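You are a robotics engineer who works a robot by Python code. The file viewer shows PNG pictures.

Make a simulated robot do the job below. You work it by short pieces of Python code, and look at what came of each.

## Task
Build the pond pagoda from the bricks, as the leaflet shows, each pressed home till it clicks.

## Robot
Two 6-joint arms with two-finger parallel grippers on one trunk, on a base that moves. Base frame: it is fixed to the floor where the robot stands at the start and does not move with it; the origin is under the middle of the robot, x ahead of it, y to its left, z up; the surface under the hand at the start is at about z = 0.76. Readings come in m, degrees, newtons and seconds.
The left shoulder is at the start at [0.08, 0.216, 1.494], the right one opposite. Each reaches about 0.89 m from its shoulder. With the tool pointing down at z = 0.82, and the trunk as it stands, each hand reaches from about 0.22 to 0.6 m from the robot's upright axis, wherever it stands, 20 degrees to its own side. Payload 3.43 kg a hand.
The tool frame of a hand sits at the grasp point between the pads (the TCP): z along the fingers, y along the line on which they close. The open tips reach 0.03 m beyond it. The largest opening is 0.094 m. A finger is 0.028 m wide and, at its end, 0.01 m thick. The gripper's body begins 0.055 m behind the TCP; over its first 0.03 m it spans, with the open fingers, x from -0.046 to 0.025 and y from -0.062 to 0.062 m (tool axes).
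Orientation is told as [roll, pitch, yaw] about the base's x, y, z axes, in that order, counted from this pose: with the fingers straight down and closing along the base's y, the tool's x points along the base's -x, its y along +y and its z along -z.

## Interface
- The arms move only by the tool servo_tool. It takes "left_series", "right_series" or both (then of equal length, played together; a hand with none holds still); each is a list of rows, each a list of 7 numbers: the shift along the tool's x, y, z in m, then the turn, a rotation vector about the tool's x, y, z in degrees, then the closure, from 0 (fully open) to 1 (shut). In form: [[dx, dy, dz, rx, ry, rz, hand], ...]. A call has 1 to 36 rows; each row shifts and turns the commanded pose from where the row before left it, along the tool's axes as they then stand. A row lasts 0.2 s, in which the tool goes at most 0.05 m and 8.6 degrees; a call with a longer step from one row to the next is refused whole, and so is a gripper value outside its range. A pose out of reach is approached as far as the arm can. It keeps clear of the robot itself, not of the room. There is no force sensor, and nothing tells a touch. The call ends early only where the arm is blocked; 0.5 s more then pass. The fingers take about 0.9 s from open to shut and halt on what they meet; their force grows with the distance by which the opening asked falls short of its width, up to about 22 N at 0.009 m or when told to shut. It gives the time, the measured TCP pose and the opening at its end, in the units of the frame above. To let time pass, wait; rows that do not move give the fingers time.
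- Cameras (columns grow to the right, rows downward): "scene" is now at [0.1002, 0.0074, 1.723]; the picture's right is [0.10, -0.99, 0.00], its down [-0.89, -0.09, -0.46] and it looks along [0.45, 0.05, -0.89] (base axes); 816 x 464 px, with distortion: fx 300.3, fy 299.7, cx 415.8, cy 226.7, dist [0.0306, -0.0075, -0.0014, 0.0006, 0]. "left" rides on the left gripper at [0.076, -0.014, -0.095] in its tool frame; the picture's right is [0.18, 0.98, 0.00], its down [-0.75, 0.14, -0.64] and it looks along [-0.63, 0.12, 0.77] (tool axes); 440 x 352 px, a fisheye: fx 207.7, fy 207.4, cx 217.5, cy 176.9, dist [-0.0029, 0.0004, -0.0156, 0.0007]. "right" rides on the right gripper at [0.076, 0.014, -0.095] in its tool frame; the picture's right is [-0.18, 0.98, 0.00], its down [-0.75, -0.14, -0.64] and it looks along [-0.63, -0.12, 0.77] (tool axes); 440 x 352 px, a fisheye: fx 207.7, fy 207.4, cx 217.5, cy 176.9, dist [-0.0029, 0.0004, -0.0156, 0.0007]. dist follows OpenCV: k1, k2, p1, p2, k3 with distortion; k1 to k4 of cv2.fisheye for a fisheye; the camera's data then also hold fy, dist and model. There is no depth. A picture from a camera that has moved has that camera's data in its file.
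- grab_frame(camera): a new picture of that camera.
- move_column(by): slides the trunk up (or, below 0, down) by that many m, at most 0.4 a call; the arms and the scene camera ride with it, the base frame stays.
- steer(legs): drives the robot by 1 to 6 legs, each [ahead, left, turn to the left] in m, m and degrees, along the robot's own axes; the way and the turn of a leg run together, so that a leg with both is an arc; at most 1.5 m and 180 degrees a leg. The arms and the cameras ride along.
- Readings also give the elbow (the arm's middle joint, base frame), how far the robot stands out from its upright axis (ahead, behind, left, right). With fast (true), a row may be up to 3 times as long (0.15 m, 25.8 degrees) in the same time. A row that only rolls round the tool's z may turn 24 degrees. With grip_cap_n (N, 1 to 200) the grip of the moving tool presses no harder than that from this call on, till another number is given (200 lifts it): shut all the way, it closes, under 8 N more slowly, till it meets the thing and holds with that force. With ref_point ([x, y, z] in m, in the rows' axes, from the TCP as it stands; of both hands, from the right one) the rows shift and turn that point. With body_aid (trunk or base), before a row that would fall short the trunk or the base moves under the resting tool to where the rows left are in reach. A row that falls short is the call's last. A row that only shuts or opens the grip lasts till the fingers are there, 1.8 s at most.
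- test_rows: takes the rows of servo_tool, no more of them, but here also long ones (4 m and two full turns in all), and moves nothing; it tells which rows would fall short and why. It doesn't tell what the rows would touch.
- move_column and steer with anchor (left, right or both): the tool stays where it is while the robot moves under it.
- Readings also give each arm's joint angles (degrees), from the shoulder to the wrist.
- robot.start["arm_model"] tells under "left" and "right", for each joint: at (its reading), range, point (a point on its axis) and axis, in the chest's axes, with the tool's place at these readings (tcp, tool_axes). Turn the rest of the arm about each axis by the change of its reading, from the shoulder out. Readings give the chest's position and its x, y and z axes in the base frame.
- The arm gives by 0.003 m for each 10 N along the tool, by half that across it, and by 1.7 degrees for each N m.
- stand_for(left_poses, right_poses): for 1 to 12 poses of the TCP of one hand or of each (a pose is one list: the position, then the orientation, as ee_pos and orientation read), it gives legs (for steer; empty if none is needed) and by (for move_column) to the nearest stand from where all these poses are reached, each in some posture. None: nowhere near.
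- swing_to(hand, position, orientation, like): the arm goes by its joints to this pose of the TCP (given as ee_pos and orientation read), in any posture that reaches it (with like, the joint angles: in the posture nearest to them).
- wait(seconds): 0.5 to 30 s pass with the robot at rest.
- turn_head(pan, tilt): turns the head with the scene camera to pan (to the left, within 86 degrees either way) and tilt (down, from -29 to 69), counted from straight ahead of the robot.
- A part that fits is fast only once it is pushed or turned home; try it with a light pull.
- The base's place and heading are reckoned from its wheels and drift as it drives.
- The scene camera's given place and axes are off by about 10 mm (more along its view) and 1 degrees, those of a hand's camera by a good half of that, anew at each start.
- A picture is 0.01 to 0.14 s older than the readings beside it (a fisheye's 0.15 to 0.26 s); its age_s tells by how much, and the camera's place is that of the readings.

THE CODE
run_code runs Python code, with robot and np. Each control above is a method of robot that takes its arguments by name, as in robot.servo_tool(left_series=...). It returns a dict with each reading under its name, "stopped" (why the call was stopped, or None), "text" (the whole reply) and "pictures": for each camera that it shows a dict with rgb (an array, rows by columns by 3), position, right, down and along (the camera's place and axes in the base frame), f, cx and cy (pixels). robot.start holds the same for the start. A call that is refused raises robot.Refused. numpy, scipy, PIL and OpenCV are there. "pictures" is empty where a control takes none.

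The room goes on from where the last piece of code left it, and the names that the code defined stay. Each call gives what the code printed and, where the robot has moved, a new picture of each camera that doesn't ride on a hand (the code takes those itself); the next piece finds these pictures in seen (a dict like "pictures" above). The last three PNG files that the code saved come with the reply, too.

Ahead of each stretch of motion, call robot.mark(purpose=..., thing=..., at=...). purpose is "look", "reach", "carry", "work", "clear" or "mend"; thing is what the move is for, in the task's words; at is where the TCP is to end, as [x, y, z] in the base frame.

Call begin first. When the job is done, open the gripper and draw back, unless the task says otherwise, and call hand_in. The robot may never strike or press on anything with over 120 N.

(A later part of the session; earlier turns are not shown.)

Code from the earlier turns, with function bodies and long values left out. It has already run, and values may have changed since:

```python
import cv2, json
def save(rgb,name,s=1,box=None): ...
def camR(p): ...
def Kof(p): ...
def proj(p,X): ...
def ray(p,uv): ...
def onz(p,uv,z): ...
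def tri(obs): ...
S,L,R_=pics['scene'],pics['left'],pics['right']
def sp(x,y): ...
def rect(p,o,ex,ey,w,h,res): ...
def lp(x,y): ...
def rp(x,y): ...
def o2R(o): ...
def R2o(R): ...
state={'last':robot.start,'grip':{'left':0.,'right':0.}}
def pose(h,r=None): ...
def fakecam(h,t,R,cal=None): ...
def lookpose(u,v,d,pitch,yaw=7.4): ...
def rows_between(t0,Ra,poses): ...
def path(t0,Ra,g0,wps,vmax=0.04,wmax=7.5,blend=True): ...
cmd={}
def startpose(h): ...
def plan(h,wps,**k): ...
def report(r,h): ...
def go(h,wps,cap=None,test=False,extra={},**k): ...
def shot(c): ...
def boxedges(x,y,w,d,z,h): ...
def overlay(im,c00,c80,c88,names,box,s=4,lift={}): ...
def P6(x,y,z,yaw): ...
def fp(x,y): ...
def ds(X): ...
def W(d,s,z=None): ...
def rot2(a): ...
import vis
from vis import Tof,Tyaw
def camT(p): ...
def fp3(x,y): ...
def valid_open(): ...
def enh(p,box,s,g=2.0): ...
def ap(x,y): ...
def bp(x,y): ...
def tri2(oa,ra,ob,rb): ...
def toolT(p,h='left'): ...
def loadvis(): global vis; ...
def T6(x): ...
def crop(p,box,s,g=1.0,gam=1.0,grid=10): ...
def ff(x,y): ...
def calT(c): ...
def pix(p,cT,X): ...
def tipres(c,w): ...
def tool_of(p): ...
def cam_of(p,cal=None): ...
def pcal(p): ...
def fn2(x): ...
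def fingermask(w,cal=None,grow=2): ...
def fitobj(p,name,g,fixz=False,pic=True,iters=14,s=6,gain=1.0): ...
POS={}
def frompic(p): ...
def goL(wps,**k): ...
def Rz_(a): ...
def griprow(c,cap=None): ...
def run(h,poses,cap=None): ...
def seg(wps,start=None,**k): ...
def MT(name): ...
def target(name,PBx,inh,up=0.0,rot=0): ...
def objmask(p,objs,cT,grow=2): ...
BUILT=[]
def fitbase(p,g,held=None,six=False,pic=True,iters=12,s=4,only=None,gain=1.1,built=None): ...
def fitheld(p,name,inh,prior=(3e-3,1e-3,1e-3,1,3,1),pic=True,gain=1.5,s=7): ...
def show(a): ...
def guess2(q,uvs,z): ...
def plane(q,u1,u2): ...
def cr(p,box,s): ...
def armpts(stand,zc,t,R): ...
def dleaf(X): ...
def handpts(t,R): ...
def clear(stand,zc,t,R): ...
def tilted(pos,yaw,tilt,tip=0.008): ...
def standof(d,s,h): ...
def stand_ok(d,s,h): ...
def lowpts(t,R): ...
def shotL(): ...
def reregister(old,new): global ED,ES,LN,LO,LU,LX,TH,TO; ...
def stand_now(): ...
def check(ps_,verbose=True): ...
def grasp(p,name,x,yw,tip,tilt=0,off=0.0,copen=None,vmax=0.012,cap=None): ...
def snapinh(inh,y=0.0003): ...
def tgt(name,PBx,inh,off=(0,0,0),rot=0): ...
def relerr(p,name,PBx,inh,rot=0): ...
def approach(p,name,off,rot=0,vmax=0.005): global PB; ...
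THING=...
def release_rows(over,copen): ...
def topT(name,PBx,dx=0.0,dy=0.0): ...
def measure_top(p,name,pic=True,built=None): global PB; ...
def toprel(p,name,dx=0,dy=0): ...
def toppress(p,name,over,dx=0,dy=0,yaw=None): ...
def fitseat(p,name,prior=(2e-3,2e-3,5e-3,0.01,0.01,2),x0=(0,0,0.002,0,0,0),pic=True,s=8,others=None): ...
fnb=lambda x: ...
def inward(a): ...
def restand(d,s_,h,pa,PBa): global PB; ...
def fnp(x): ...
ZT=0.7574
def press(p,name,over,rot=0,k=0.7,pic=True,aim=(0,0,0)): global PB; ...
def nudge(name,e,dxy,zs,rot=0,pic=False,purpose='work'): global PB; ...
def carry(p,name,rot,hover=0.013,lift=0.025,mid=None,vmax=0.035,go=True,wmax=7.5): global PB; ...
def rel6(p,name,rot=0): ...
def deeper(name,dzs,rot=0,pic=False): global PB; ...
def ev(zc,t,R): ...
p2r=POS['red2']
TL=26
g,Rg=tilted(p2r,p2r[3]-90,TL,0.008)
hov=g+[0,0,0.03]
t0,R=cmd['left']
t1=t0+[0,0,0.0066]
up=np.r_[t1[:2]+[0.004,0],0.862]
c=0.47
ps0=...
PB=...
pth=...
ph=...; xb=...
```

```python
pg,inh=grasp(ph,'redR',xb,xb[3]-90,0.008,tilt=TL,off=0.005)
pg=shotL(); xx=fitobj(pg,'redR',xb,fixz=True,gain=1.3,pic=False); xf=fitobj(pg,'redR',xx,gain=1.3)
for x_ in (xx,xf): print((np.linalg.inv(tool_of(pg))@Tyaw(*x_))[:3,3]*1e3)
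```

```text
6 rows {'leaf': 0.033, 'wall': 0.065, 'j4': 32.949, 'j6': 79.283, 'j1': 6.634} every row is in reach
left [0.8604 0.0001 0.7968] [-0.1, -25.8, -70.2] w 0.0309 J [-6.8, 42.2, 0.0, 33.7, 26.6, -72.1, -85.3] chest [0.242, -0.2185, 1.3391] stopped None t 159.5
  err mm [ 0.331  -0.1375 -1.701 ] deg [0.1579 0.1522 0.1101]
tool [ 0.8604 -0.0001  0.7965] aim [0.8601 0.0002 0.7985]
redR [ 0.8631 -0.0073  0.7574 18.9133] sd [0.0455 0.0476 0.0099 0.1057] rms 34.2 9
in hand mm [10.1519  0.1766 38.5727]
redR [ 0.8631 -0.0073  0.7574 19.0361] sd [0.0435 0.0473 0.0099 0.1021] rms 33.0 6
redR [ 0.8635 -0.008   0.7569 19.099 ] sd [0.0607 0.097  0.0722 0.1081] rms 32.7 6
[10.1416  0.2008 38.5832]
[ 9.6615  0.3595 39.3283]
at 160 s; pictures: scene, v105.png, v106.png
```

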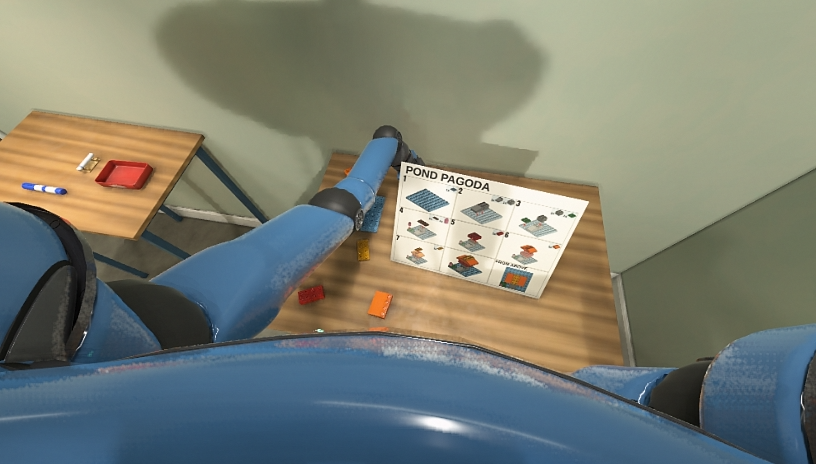

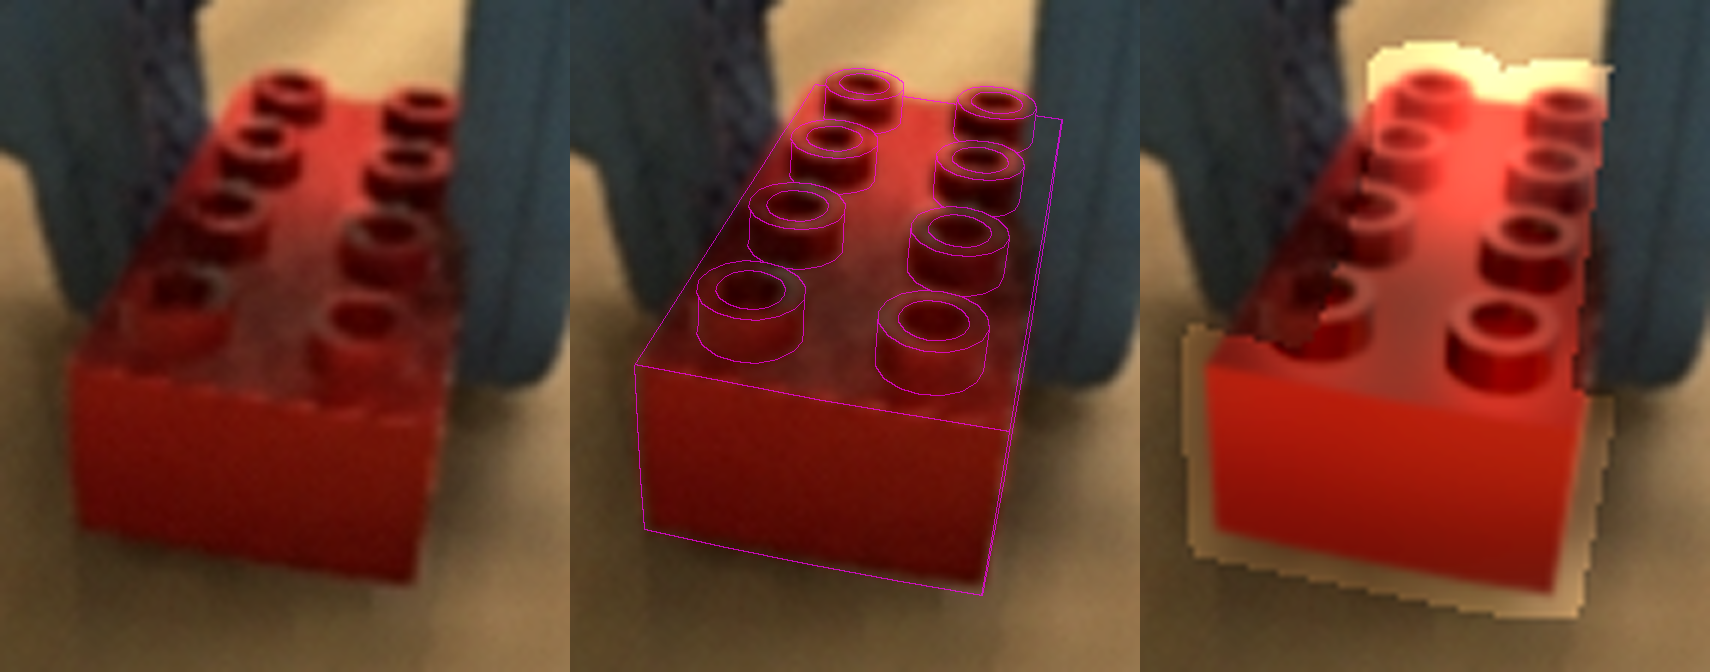

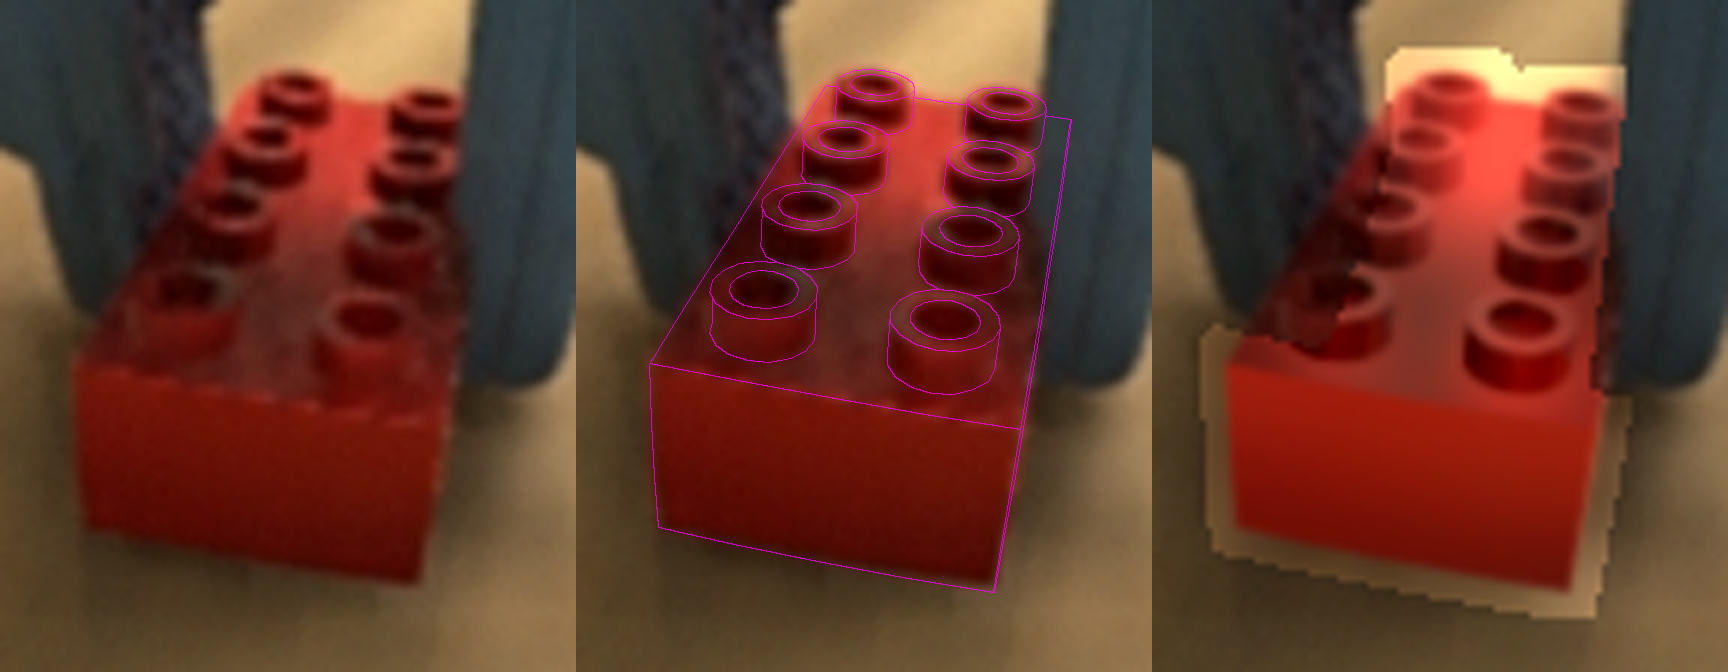

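```python
xm=(xx+xf)/2; xm[3]=19.8
INH=snapinh(np.linalg.inv(tool_of(pg))@Tyaw(*xm),0.0003); print(INH); ROT=180
_=carry(pg,'redR',180,go=False)
t_,R_=tgt('redR',PB,INH,(0,0,0.013),180); print(ev(1.34,t_,R_))
```

```text
[[-0.      0.9005 -0.4348  0.0099]
 [ 1.      0.      0.      0.0003]
 [ 0.     -0.4348 -0.9005  0.039 ]
 [ 0.      0.      0.      1.    ]]
14 rows {'leaf': 0.028, 'wall': 0.066, 'j4': 35.641, 'j6': 86.754, 'j1': 6.855} every row is in reach
[0.7095 0.1214 0.8604] [  0.     -25.7733  12.1019]
leaf 0.070 wall 0.208 j1 0 j2 3 j4 105 j6 83 in -0.000
at 160 s; pictures: scene
```

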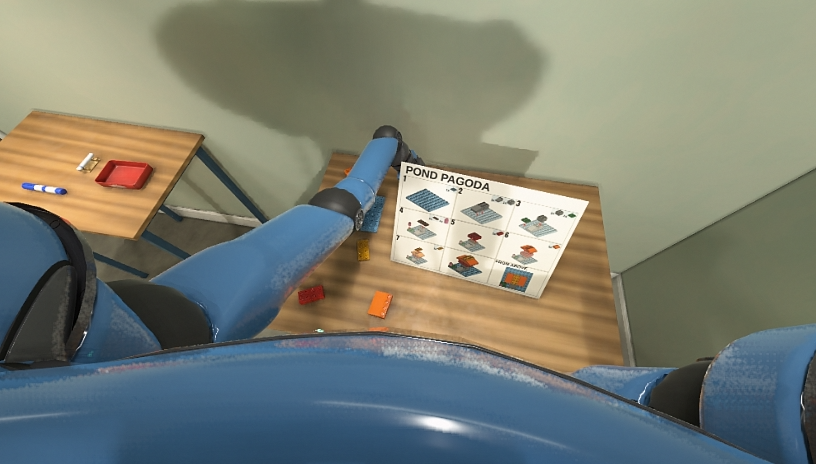

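```python
mid=[(np.array([0.83,0.065,0.862]),o2R([0,-25.8,-55]),1),(np.array([0.728,0.122,0.870]),o2R([0,-25.8,4]),1)]
p1=carry(pg,'redR',180,mid=mid,lift=0.022)
if p1:
    rel6(p1,'redR',180); h2=fitheld(p1,'redR',INH,prior=(3e-3,1e-3,3e-3,0.01,2,0.01),gain=1.2,s=6)
```

```text
14 rows {'leaf': 0.032, 'wall': 0.066, 'j4': 35.641, 'j6': 87.897, 'j1': 6.855} every row is in reach
[0.7095 0.1214 0.8604] [  0.     -25.7733  12.1019]
left [0.7104 0.1227 0.8605] [0.0, -26.0, 12.0] w 0.0309 J [0.5, 2.7, 0.0, 105.8, 1.3, -82.5, -2.8] chest [0.242, -0.2185, 1.3391] stopped None t 163.3
  err mm [0.8991 1.2969 0.0595] deg [ 0.0473 -0.2217 -0.1019]
base [  0.7166   0.1413   0.7576 -77.8599] sd [0.0325 0.0219 0.0457 0.0222] rms 99.9 11
  offset from seat mm [ 1.2  -1.84 11.89] deg [ 0.27 -0.02 -0.31]
base [  0.7173   0.1414   0.7576 -78.1026   0.2273  -0.1999] sd [0.0256 0.016  0.0316 0.0178 0.0355 0.0319] rms 80.5 7
  six: offset from seat mm [ 1.36 -2.17 11.89] deg [ 0.04  0.18 -0.07]
held redR d [-0.4359  0.3753  0.5742 -0.0002  0.1052  0.0028] sd [0.0932 0.0398 0.1373 0.01   0.0994 0.0099] pos [ 9.4656  0.6753 39.53  ] rms 52.0 2
at 164 s; pictures: scene, v107.png, v108.png
```

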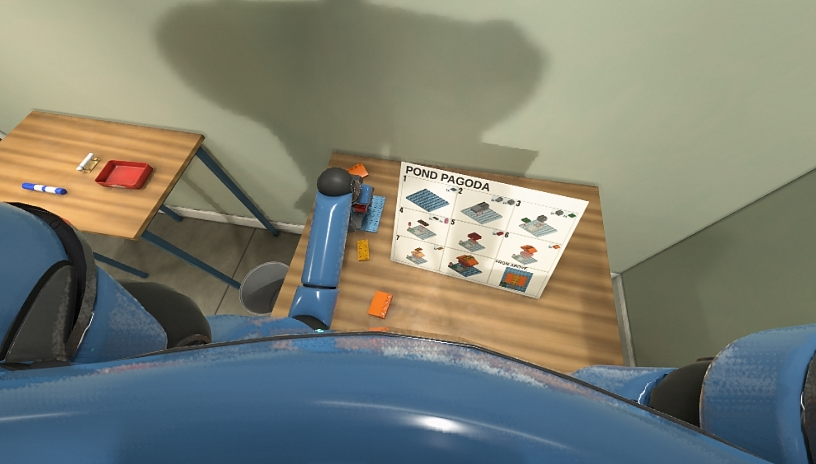

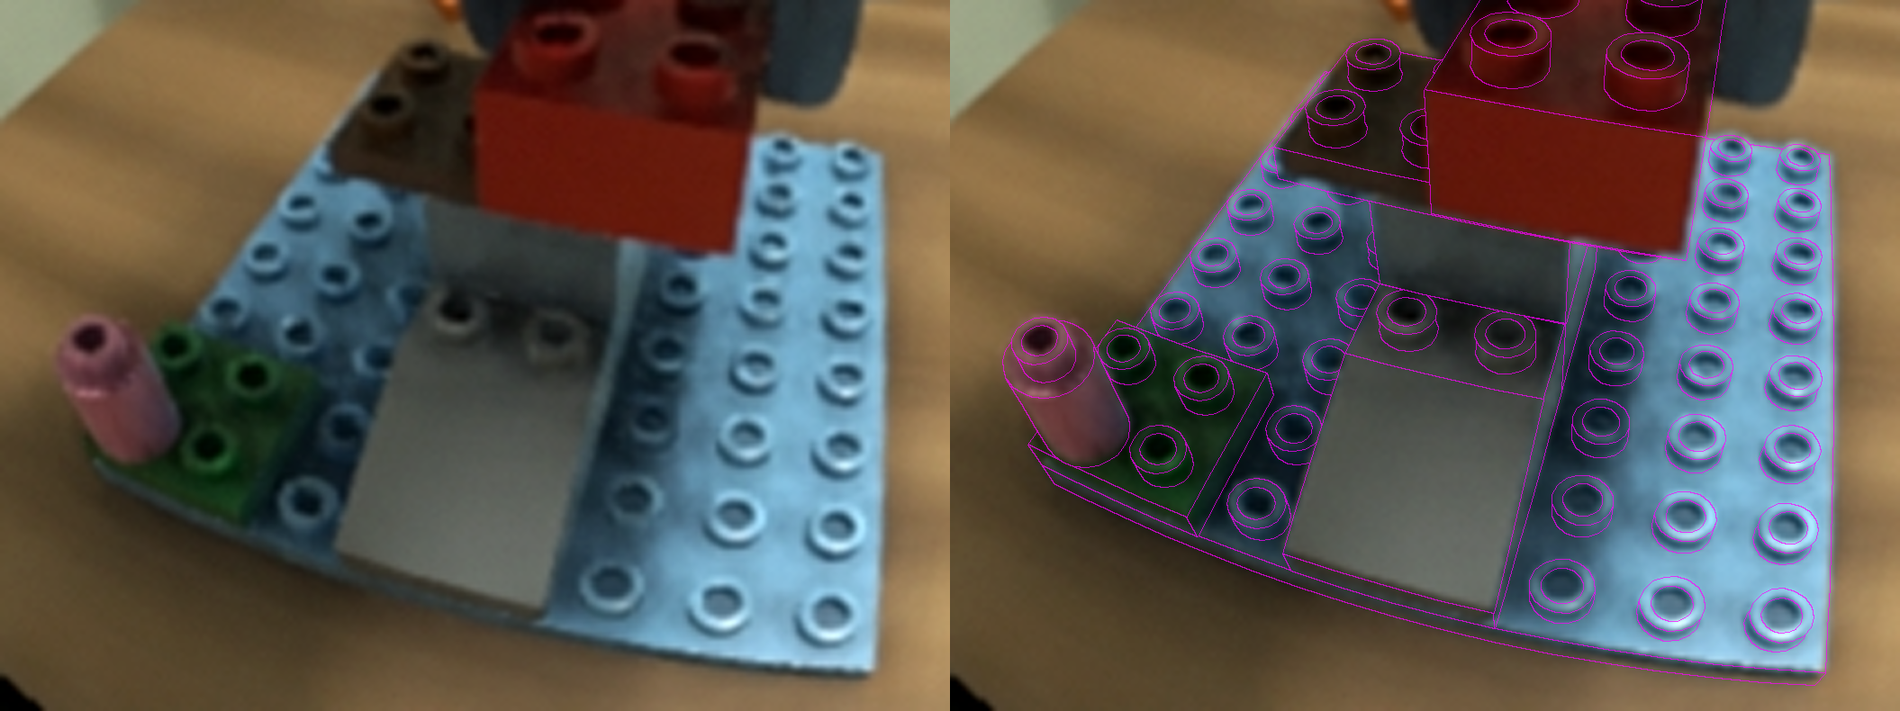

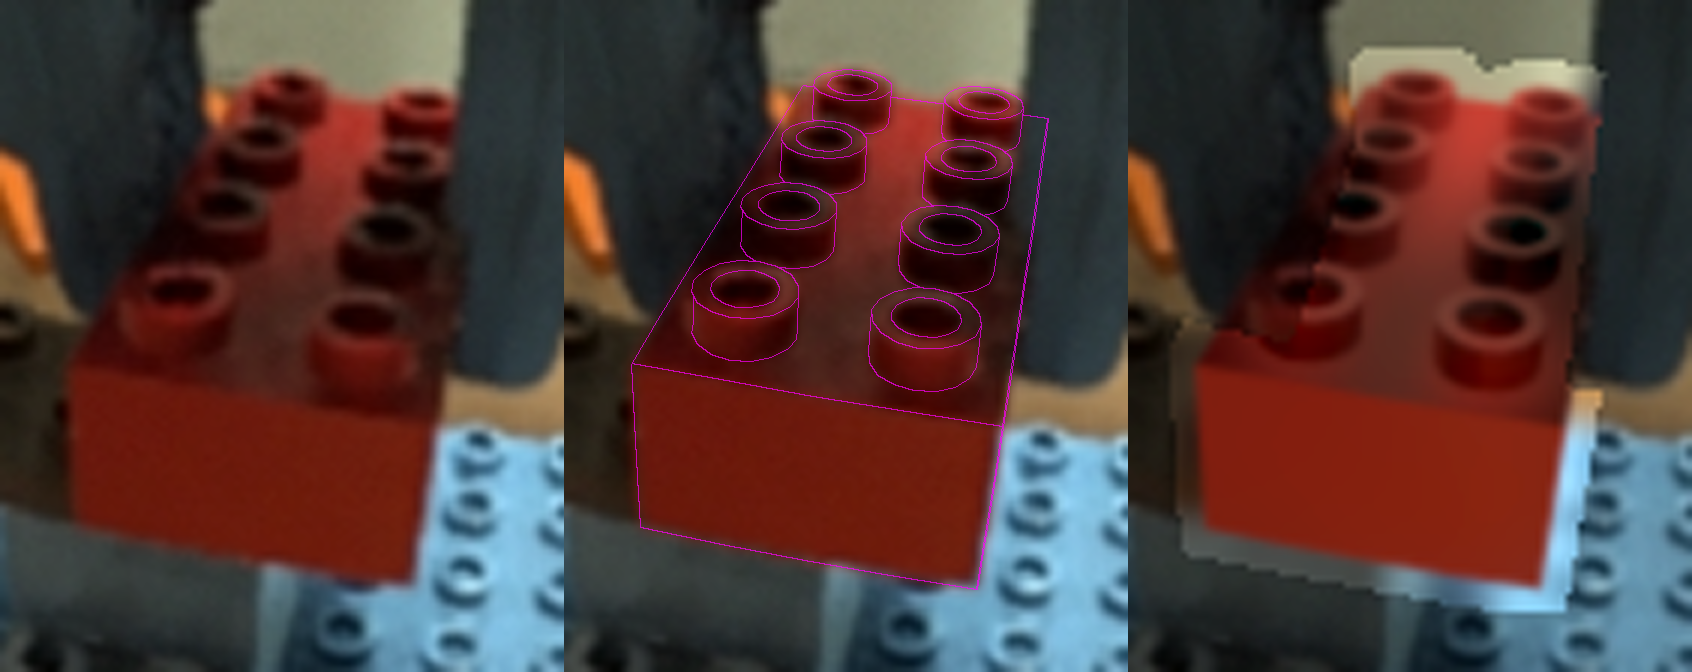

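```python
INH[:3,3]=[0.0098,0.00035,0.0391]
PB=fitbase(p1,np.array([0.7173,0.1414,0.7576,-78.1]),('redR',INH),pic=False); relerr(p1,'redR',PB,INH,180)
p2,e,rv=approach(p1,'redR',(0,0.0002,0.0056),180)
PB=fitbase(p2,PB,('redR',INH),pic=True,s=5); e,rv=relerr(p2,'redR',PB,INH,180); e6,_=rel6(p2,'redR',180)
```

```text
base [  0.7172   0.1414   0.7576 -78.0849] sd [0.0237 0.016  0.0344 0.0167] rms 81.4 2
  offset from seat mm [ 1.09 -2.18 11.79] deg [ 0.27 -0.02 -0.09]
left [0.7129 0.1241 0.8546] [-0.1, -25.6, 11.9] w 0.0309 J [0.7, 3.5, 0.0, 104.1, 1.5, -82.1, -3.1] chest [0.2421, -0.2184, 1.3391] stopped None t 164.7
  err mm [0.1258 0.3824 0.7097] deg [-0.1239  0.151  -0.0584]
base [  0.7161   0.1409   0.7574 -78.0665] sd [0.0216 0.0146 0.0313 0.0153] rms 77.5 7
  offset from seat mm [-0.16  1.23  6.24] deg [-0.23 -0.08 -0.13]
base [  0.7161   0.1409   0.7574 -78.0649] sd [0.0219 0.0145 0.0312 0.0154] rms 77.5 0
  offset from seat mm [-0.16  1.24  6.24] deg [-0.23 -0.08 -0.13]
base [  0.7162   0.1409   0.7573 -78.0892   0.2498  -0.1698] sd [0.0271 0.0149 0.0323 0.0176 0.0346 0.0321] rms 76.7 3
  six: offset from seat mm [-0.01  1.39  6.24] deg [-0.48  0.09 -0.11]
at 165 s; pictures: scene, v109.png
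```

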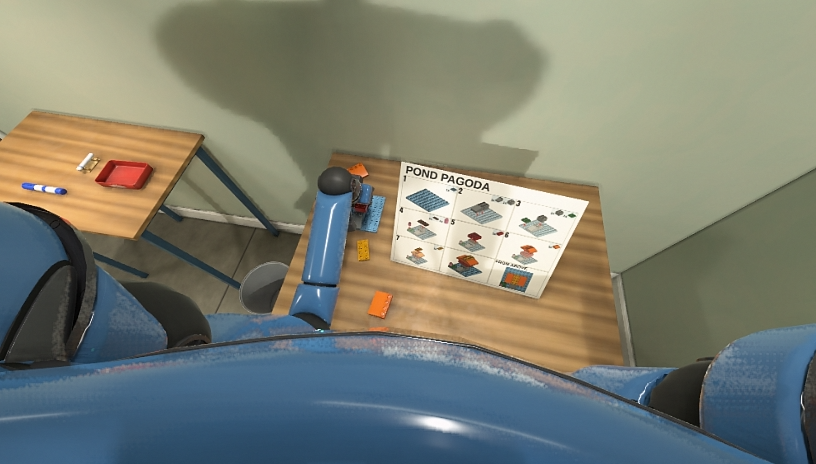

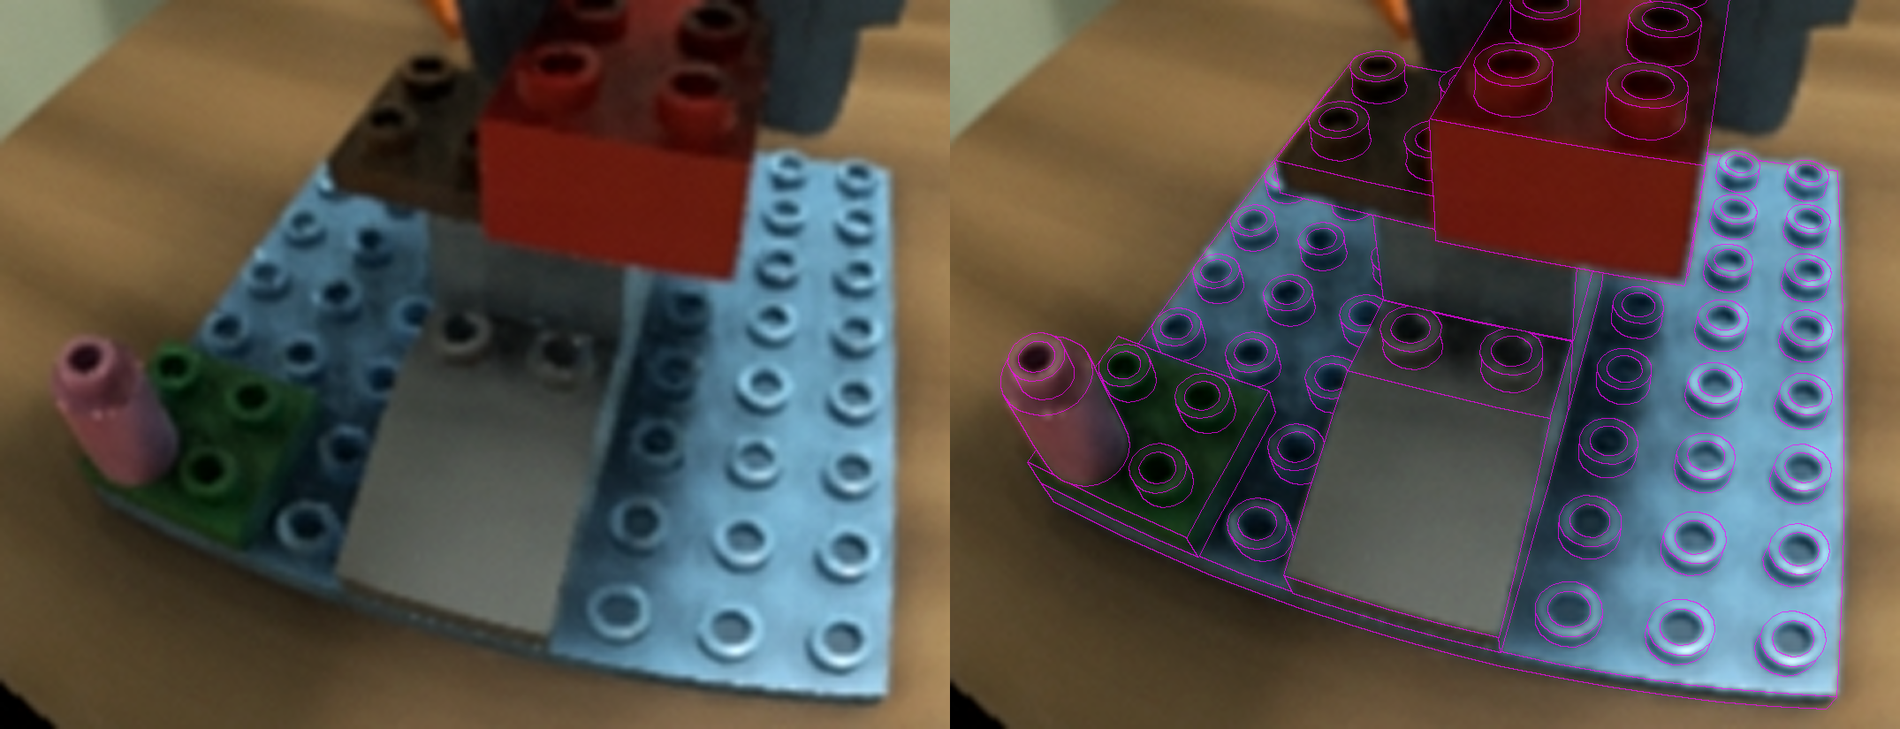

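```python
p3,e3,rv=nudge('redR',e,(0.0,-0.65),[4.8,3.4,1.7,0.0],rot=180)
rel6(p3,'redR',180)
```

```text
left [0.7118 0.125  0.8527] [-0.3, -25.6, 11.9] w 0.0309 J [0.9, 3.3, 0.0, 103.7, 1.7, -81.4, -3.2] chest [0.2413, -0.2195, 1.3395] stopped None t 166.2
  err mm [-0.3382  1.4168  5.0493] deg [-0.3003  0.1138 -0.1451]
base [  0.7165   0.1403   0.758  -78.0687] sd [0.0219 0.0145 0.0301 0.0154] rms 82.4 7
  offset from seat mm [-0.62  0.43  3.6 ] deg [-0.18 -0.31 -0.16]
base [  0.7166   0.1403   0.7579 -78.1189   0.161   -0.2133] sd [0.024  0.0145 0.03   0.0176 0.0336 0.032 ] rms 81.9 3
  six: offset from seat mm [-0.44  0.53  3.6 ] deg [-0.34 -0.1  -0.11]
at 167 s; pictures: scene
```

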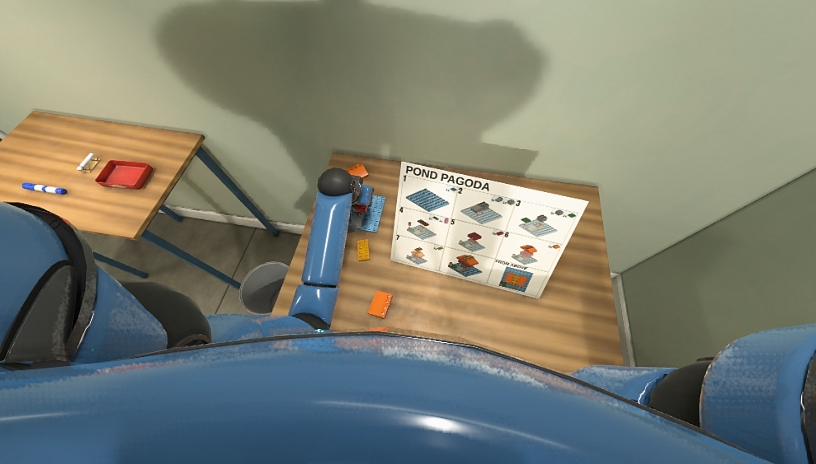

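```python
def relift(name,dxy,rise,rot=0):
    global PB
    t0,R=cmd['left']; Rb=Tyaw(*PB)[:3,:3]; t1=t0+[0,0,rise*1e-3]; t2=t1+Rb@np.r_[dxy,0]*1e-3
    robot.mark(purpose='mend',thing=THING[name],at=[float(v) for v in t2])
    run('left',[(t1,R,1),(t2,R,1)]); p=shotL(); PB=fitbase(p,PB,(name,INH),pic=False); e2,rv=relerr(p,name,PB,INH,rot); rel6(p,name,rot); return p,e2,rv
p4,e,rv=relift('redR',(0.2,0.6),5.2,180)
```

```text
left [0.7127 0.1241 0.8543] [-0.1, -25.6, 11.9] w 0.0309 J [0.8, 3.3, 0.0, 104.1, 1.5, -82.0, -3.1] chest [0.2434, -0.2191, 1.3385] stopped None t 167.2
  err mm [-0.0666  0.5884  1.4493] deg [-0.1239  0.151  -0.0584]
base [  0.7182   0.1421   0.759  -78.0559] sd [0.0226 0.0156 0.0328 0.0164] rms 80.2 11
  offset from seat mm [-0.42  0.36  5.43] deg [-0.22 -0.09 -0.14]
base [  0.7183   0.1421   0.7589 -78.1004   0.2683  -0.1182] sd [0.028  0.0164 0.0335 0.0184 0.0366 0.0329] rms 79.3 3
  six: offset from seat mm [-0.34  0.49  5.43] deg [-0.48  0.03 -0.1 ]
at 168 s; pictures: scene
```

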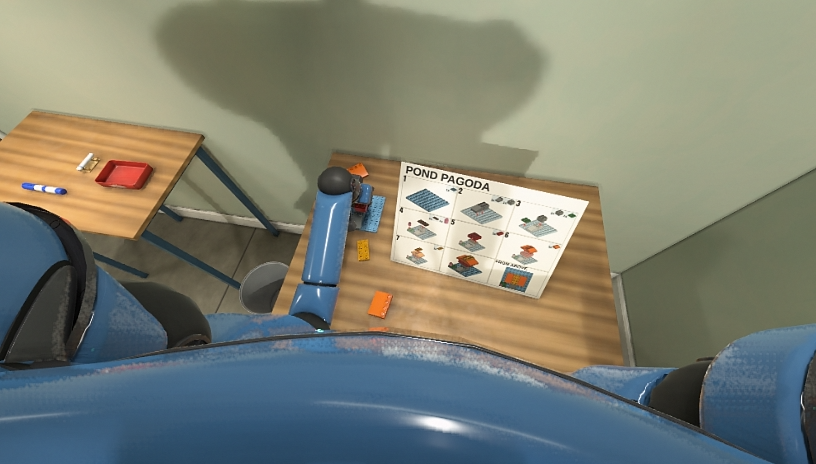

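```python
for p in (p2,p3,p4): print(tool_of(p)[:3,3],R2o(tool_of(p)[:3,:3]), fitbase(p,PB,('redR',INH),pic=False,iters=25))
p4b=shot('left'); print(tool_of(p4b)[:3,3]); PBn=fitbase(p4b,PB,('redR',INH),pic=False,iters=25); relerr(p4b,'redR',PBn,INH,180)
show(np.hstack([crop(p,(140,170,260,260),5,1.6,0.9) for p in (p2,p3,p4)]))
show(np.hstack([crop(p,(0,0,440,352),2,1.1,grid=0) for p in (p2,p4)]))
```

```text
base [  0.7161   0.1409   0.7574 -78.0591] sd [0.0219 0.0143 0.0309 0.0156] rms 77.4 20
[0.7128 0.1238 0.8543] [ -0.093  -25.5471  11.8434] [  0.7161   0.1409   0.7574 -78.0591]
base [  0.7165   0.1403   0.758  -78.0977] sd [0.0222 0.0146 0.0307 0.0155] rms 82.7 24
[0.7122 0.1236 0.8523] [ -0.3444 -25.5969  11.9191] [  0.7165   0.1403   0.758  -78.0977]
base [  0.7182   0.1421   0.7589 -78.0639] sd [0.0239 0.0157 0.034  0.0162] rms 80.1 0
[0.7139 0.125  0.8551] [ -0.1025 -25.557   11.8478] [  0.7182   0.1421   0.7589 -78.0639]
[0.7139 0.125  0.8551]
base [  0.7182   0.1421   0.7589 -78.0621] sd [0.0238 0.0156 0.034  0.0162] rms 76.6 0
  offset from seat mm [-0.42  0.35  5.44] deg [-0.22 -0.09 -0.13]
at 168 s; pictures: v110.png, v111.png
```

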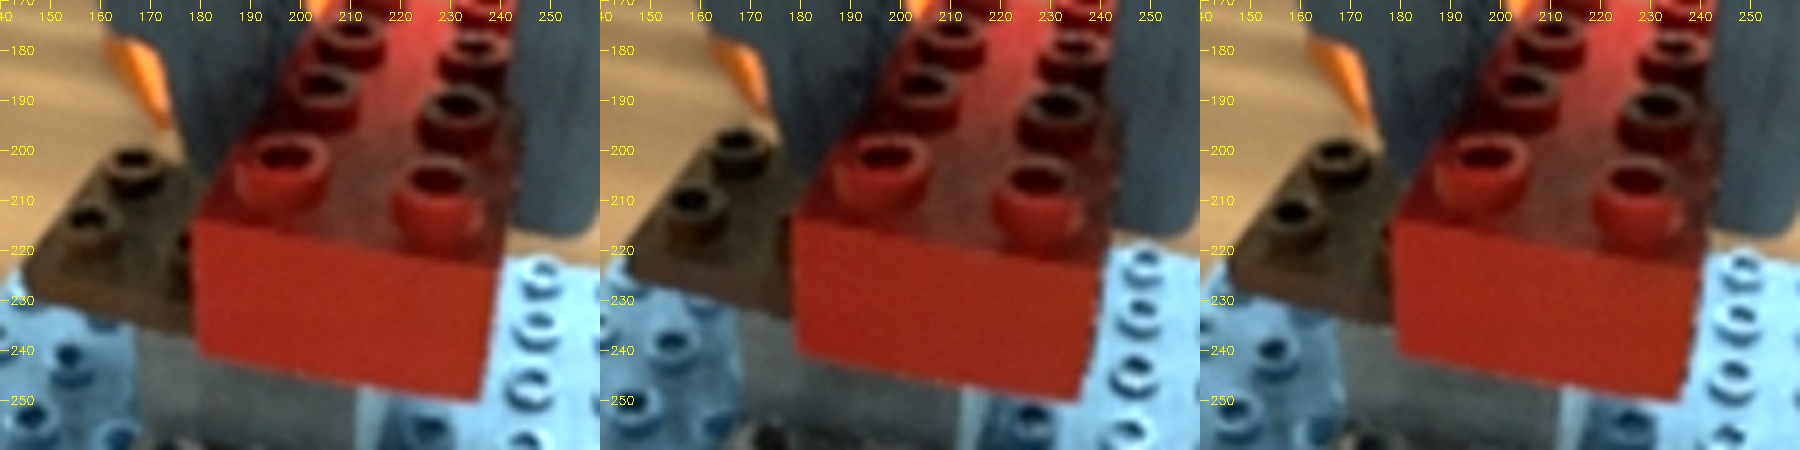

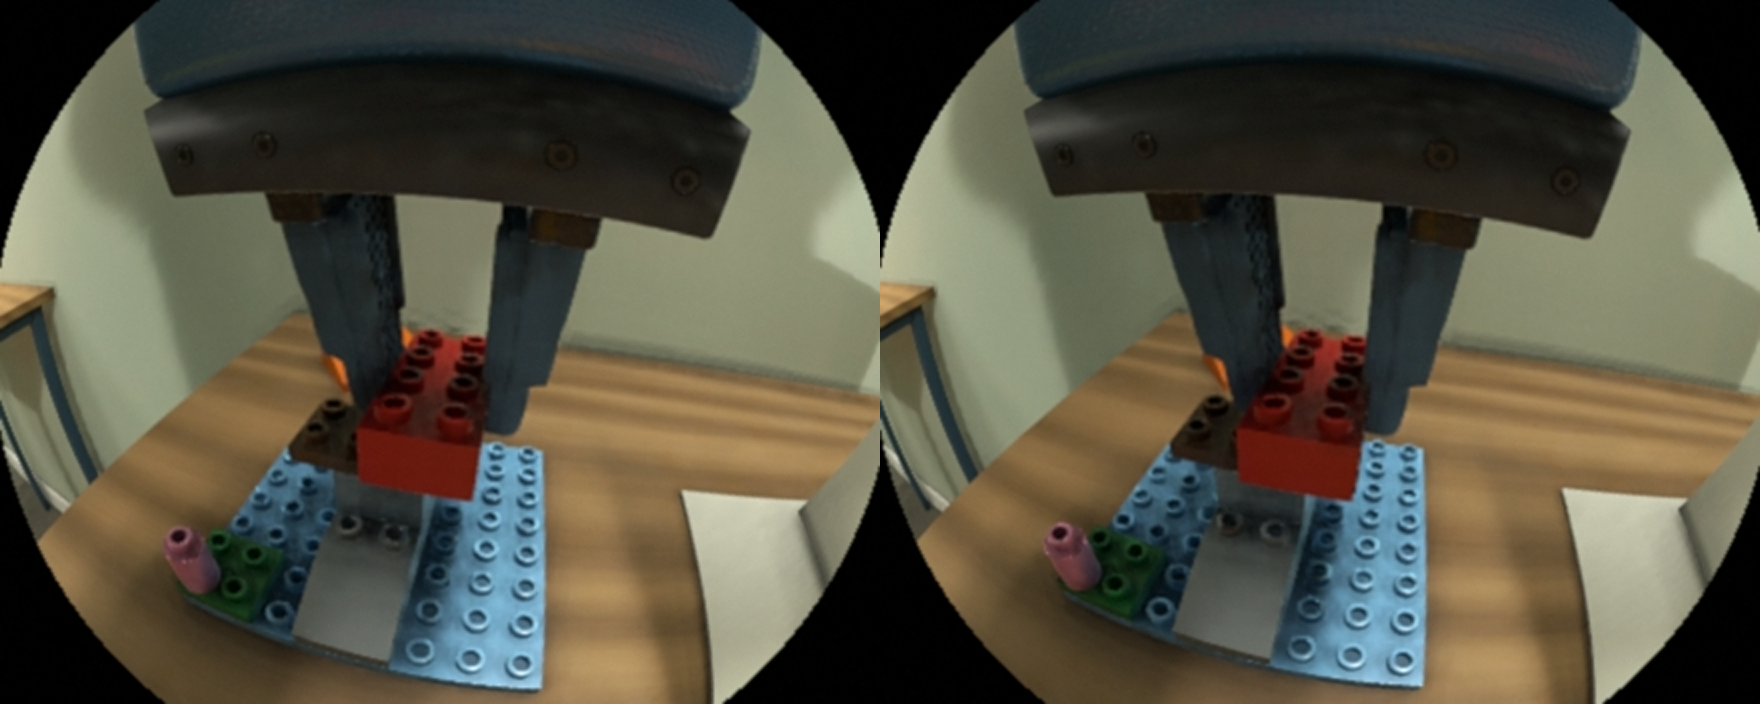

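```python
p5,e5,rv=nudge('redR',e,(0.55,0.95),[5.2,4.4,3.2,1.7,0.2],rot=180)
rel6(p5,'redR',180)
```

```text
left [0.7125 0.1243 0.8532] [-0.1, -25.7, 11.9] w 0.0309 J [0.6, 3.4, 0.0, 103.5, 1.5, -81.2, -3.0] chest [0.2428, -0.2183, 1.3399] stopped None t 168.9
  err mm [-1.3099  1.1299  5.5835] deg [-0.1033  0.0531 -0.0585]
base [  0.7177   0.1417   0.7571 -77.5417] sd [0.0395 0.0281 0.0519 0.0294] rms 112.6 11
  offset from seat mm [ 0.94 -0.23  4.07] deg [ 0.   -0.09 -0.57]
base [  0.7161   0.141    0.7576 -77.9957   0.1863  -0.0296] sd [0.0265 0.0156 0.0304 0.0183 0.0362 0.0326] rms 75.7 11
  six: offset from seat mm [0.57 1.83 3.57] deg [-0.18 -0.06 -0.11]
at 169 s; pictures: scene
```

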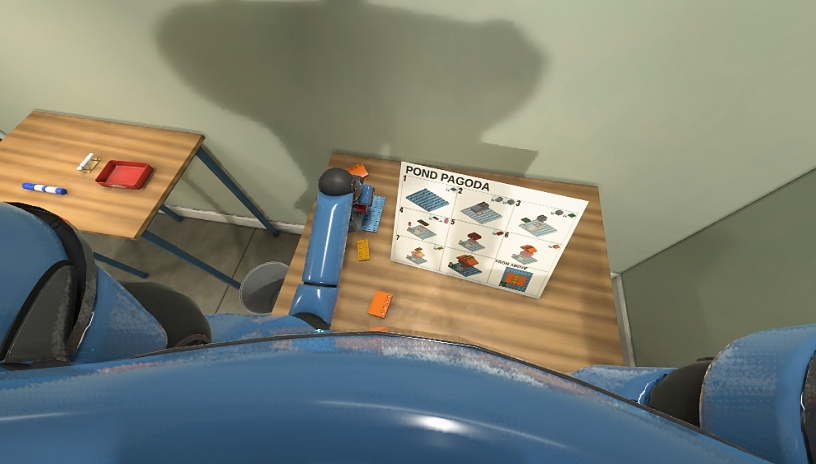

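```python
PB=fitbase(p5,np.array([0.7161,0.141,0.7576,-78.0]),('redR',INH),pic=True,s=5,iters=25); relerr(p5,'redR',PB,INH,180); rel6(p5,'redR',180)
for p in (p1,p2,p3,p4,p5): h2=fitheld(p,'redR',INH,prior=(3e-3,1e-3,3e-3,1,2,1),pic=False)
show(np.hstack([crop(p,(140,170,260,260),5,1.6,0.9) for p in (p3,p4,p5)]))
```

```text
base [  0.716    0.1409   0.7576 -78.0093] sd [0.0214 0.0144 0.03   0.016 ] rms 76.0 2
  offset from seat mm [0.54 1.73 3.55] deg [ 0.   -0.09 -0.1 ]
base [  0.7161   0.1409   0.7576 -78.0093   0.1812  -0.041 ] sd [0.0261 0.0154 0.03   0.0182 0.0361 0.0329] rms 75.6 2
  six: offset from seat mm [0.57 1.83 3.56] deg [-0.18 -0.05 -0.1 ]
held redR d [-0.4398  0.1566  0.6057  0.2822  0.0713  0.4423] sd [0.1037 0.0622 0.146  0.1838 0.1037 0.0849] pos [ 9.3602  0.5066 39.7057] rms 51.1 4
held redR d [-0.5533 -0.2162  0.6821  1.1043 -0.0204  0.3645] sd [0.0798 0.0553 0.1243 0.1513 0.1048 0.0821] pos [ 9.2467  0.1338 39.7821] rms 45.8 11
held redR d [-0.6394 -0.3149  0.5959  1.066  -0.2847  0.5088] sd [0.0812 0.0551 0.1246 0.1701 0.1067 0.0927] pos [ 9.1606  0.0351 39.6959] rms 51.0 11
held redR d [-0.5521 -0.3852  0.5709  1.3719 -0.0914  0.3668] sd [0.0932 0.0622 0.1418 0.1742 0.1089 0.0946] pos [ 9.2479 -0.0352 39.6709] rms 50.0 11
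held redR d [-0.658  -0.0328  0.7409  0.7431 -0.161   0.4835] sd [0.0892 0.0671 0.1342 0.1736 0.1004 0.0845] pos [ 9.142   0.3172 39.8409] rms 44.3 11
at 169 s; pictures: v112.png, v113.png
```

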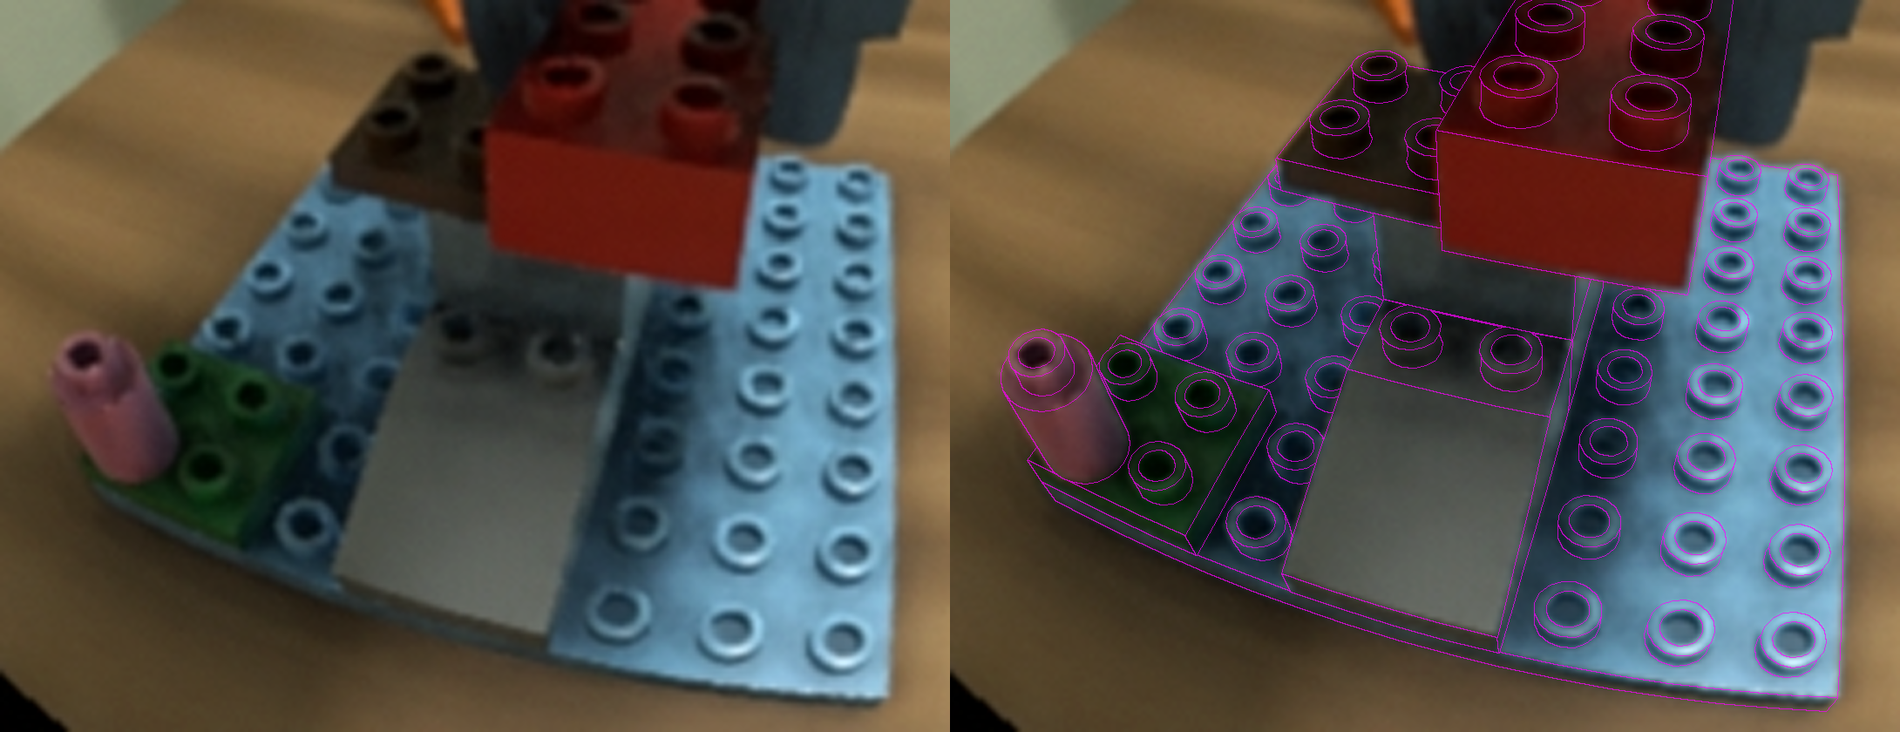

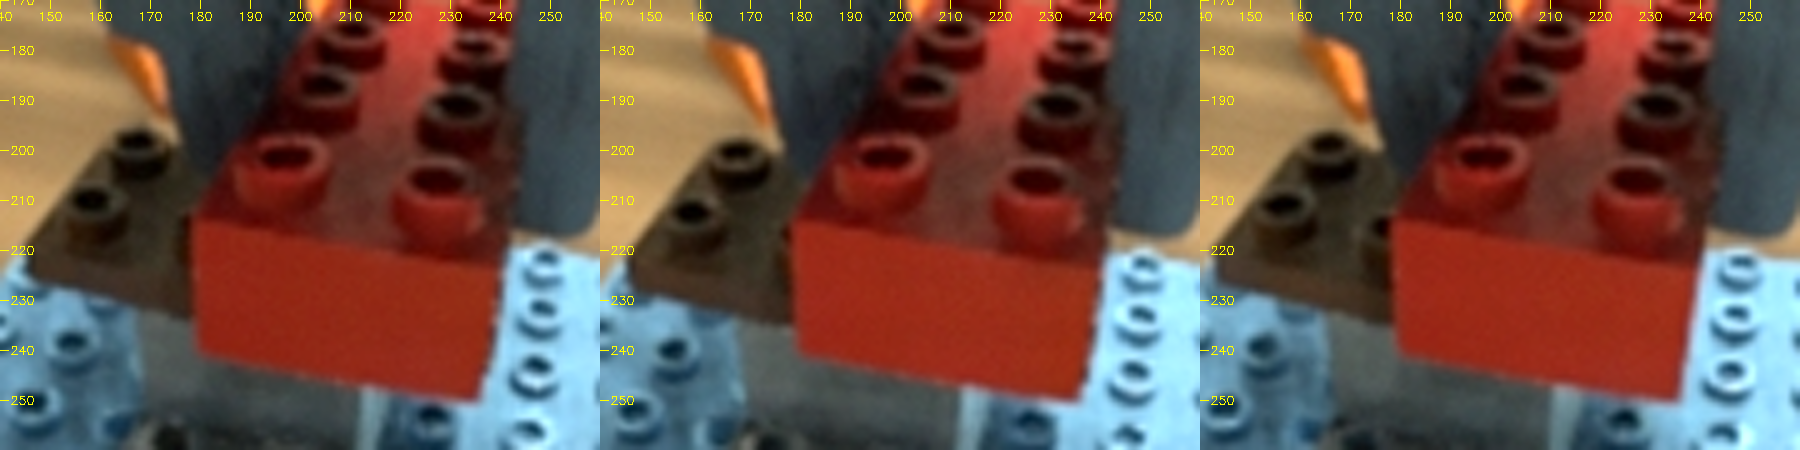

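```python
def slide(name,pts,rot=0,purpose='work'):
    """pts: offsets (plate axes, mm) from the present commanded pose"""
    global PB
    t0,R=cmd['left']; Rb=Tyaw(*PB)[:3,:3]; ps_=[(t0+Rb@np.array(q,float)*1e-3,R,1) for q in pts]
    robot.mark(purpose=purpose,thing=THING[name],at=[float(v) for v in ps_[-1][0]])
    run('left',ps_); return look(name,rot)
def look(name,rot=0,pic=False):
    global PB
    p=shotL(); best=None
    # start the fit from the last relative pose as well, as the readings are noisy
    starts=[PB.copy()]
    if 'lastrel' in state:
        T=tool_of(p)@state['lastrel']; starts.append(np.r_[T[:3,3],np.degrees(np.arctan2(T[1,0],T[0,0]))])
    cT=cam_of(p); V=fingermask(p['read']['left_gripper_width'])*(1-objmask(p,[(name,tool_of(p)@INH)],cT))
    fn=lambda x:([('base',Tyaw(*x))]+[(n,Tyaw(*x)@MT(n)) for n in BUILT],cT)
    for s0 in starts:
        f=vis.fit(p,fn,s0,[2e-4,2e-4,4e-4,0.2],valid=V,iters=24,sig=0.7)
        if best is None or f['rms']<best['rms']: best=f
    PB=best['x']; print('base',PB,'rms %.1f'%best['rms'],best['it']); state['lastrel']=np.linalg.inv(tool_of(p))@Tyaw(*PB)
    if pic: show(vis.draw(p,fn(PB)[0]+[(name,tool_of(p)@INH)],cT,best['roi'],5,None,1.1))
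    e2,rv=relerr(p,name,PB,INH,rot); return p,e2,rv
state['lastrel']=np.linalg.inv(tool_of(p5))@Tyaw(*PB)
p6,e6,rv=slide('redR',[(-0.2,-0.55,0.5),(-0.4,-1.1,0.6),(-0.55,-1.65,0.6),(-0.65,-2.2,0.6),(-0.7,-2.7,0.4)],180)
```

```text
left [0.7123 0.124  0.8524] [-0.2, -25.9, 12.0] w 0.0309 J [0.8, 3.1, 0.0, 103.9, 1.6, -81.1, -3.1] chest [0.2435, -0.219, 1.3381] stopped None t 170.5
  err mm [1.2767 0.7061 4.3835] deg [-0.1499 -0.1612 -0.0023]
base [  0.7157   0.1412   0.758  -78.0301] rms 75.3 6
  offset from seat mm [0.48 1.67 3.57] deg [ 0.09 -0.18 -0.12]
at 171 s; pictures: scene
```

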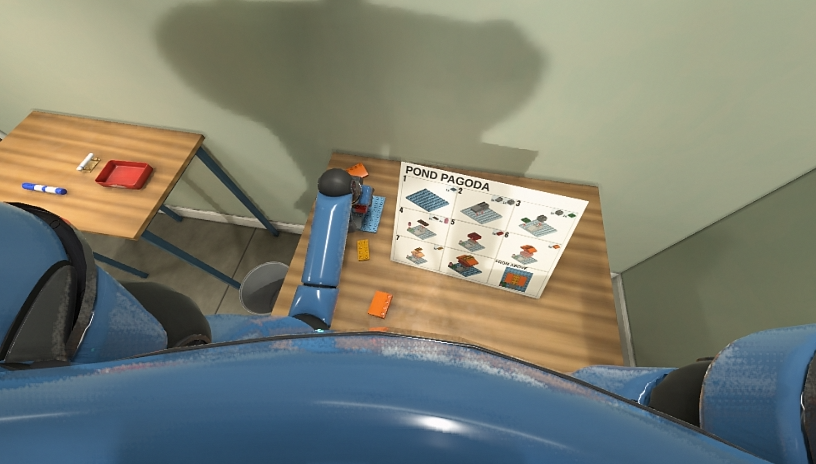

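```python
def tablemap(p,T=None,x0=0.58,x1=0.80,y0=-0.02,y1=0.30,res=0.0005):
    cT=cam_of(p) if T is None else T
    X,Y=np.meshgrid(np.arange(x0,x1,res),np.arange(y0,y1,res)); P3=np.c_[X.ravel(),Y.ravel(),np.full(X.size,ZT)]
    uv=pix(L,cT,P3).astype(np.float32); return cv2.remap(p['rgb'],uv[:,0].reshape(X.shape),uv[:,1].reshape(X.shape),cv2.INTER_CUBIC)
from scipy.optimize import least_squares
from scipy.ndimage import gaussian_filter,map_coordinates
def relmove(pa,pb):
    """motion of the base plate over the table between two pictures (plate axes, mm)"""
    res=[]
    Ta=fitbase(pa,PB,('redR',INH),pic=False,iters=25); Tb=fitbase(pb,PB,('redR',INH),pic=False,iters=25)
    ca=np.linalg.inv(Tyaw(*Ta))@cam_of(pa); cb=np.linalg.inv(Tyaw(*Tb))@cam_of(pb)
    X,Y=np.meshgrid(np.arange(0.075,0.17,0.001),np.arange(-0.05,0.10,0.001)); P3=np.c_[X.ravel(),Y.ravel(),np.zeros(X.size)]
    ga=gaussian_filter(pa['rgb'].astype(float).mean(2),1); gb=gaussian_filter(pb['rgb'].astype(float).mean(2),1)
    ua=pix(L,ca,P3); ok=(np.hypot(ua[:,0]-218,ua[:,1]-177)<205)&(ua[:,1]>3)&(ua[:,0]>3); A=map_coordinates(ga,ua[ok,::-1].T,order=1)
    def f(x):
        ub=pix(L,cb,P3[ok]+[x[0]*1e-3,x[1]*1e-3,0]); return map_coordinates(gb,ub[:,::-1].T,order=1)*x[2]+x[3]-A
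    s=least_squares(f,[0,0,1,0],diff_step=None,x_scale=[1,1,0.01,1],loss='soft_l1',f_scale=3,jac='3-point'); return -s.x[:2]
for a,b,n in ((p2,p3,'2-3'),(p3,p4,'3-4'),(p4,p5,'4-5'),(p5,p6,'5-6')): print(n,'plate moved by',relmove(a,b))
```

```text
base [  0.7161   0.1409   0.7574 -78.0491] sd [0.0222 0.0145 0.031  0.0159] rms 77.3 5
base [  0.7165   0.1403   0.758  -78.0718] sd [0.022  0.0145 0.0302 0.0154] rms 82.5 7
2-3 plate moved by [-0.2879 -0.2769]
base [  0.7165   0.1403   0.758  -78.0718] sd [0.022  0.0145 0.0302 0.0154] rms 82.5 7
base [  0.7182   0.1421   0.7589 -78.0641] sd [0.0236 0.0157 0.0337 0.0162] rms 80.1 14
3-4 plate moved by [0.219  0.1399]
base [  0.7182   0.1421   0.7589 -78.0641] sd [0.0236 0.0157 0.0337 0.0162] rms 80.1 14
base [  0.716    0.1409   0.7577 -77.9841] sd [0.0216 0.0143 0.0304 0.0163] rms 75.9 4
4-5 plate moved by [0.0157 0.0443]
base [  0.716    0.1409   0.7577 -77.9841] sd [0.0216 0.0143 0.0304 0.0163] rms 75.9 4
base [  0.7157   0.1412   0.758  -78.0277] sd [0.0215 0.0145 0.0308 0.016 ] rms 75.3 0
5-6 plate moved by [-0.4299 -1.3132]
at 171 s; pictures: none, as the robot has not moved
```

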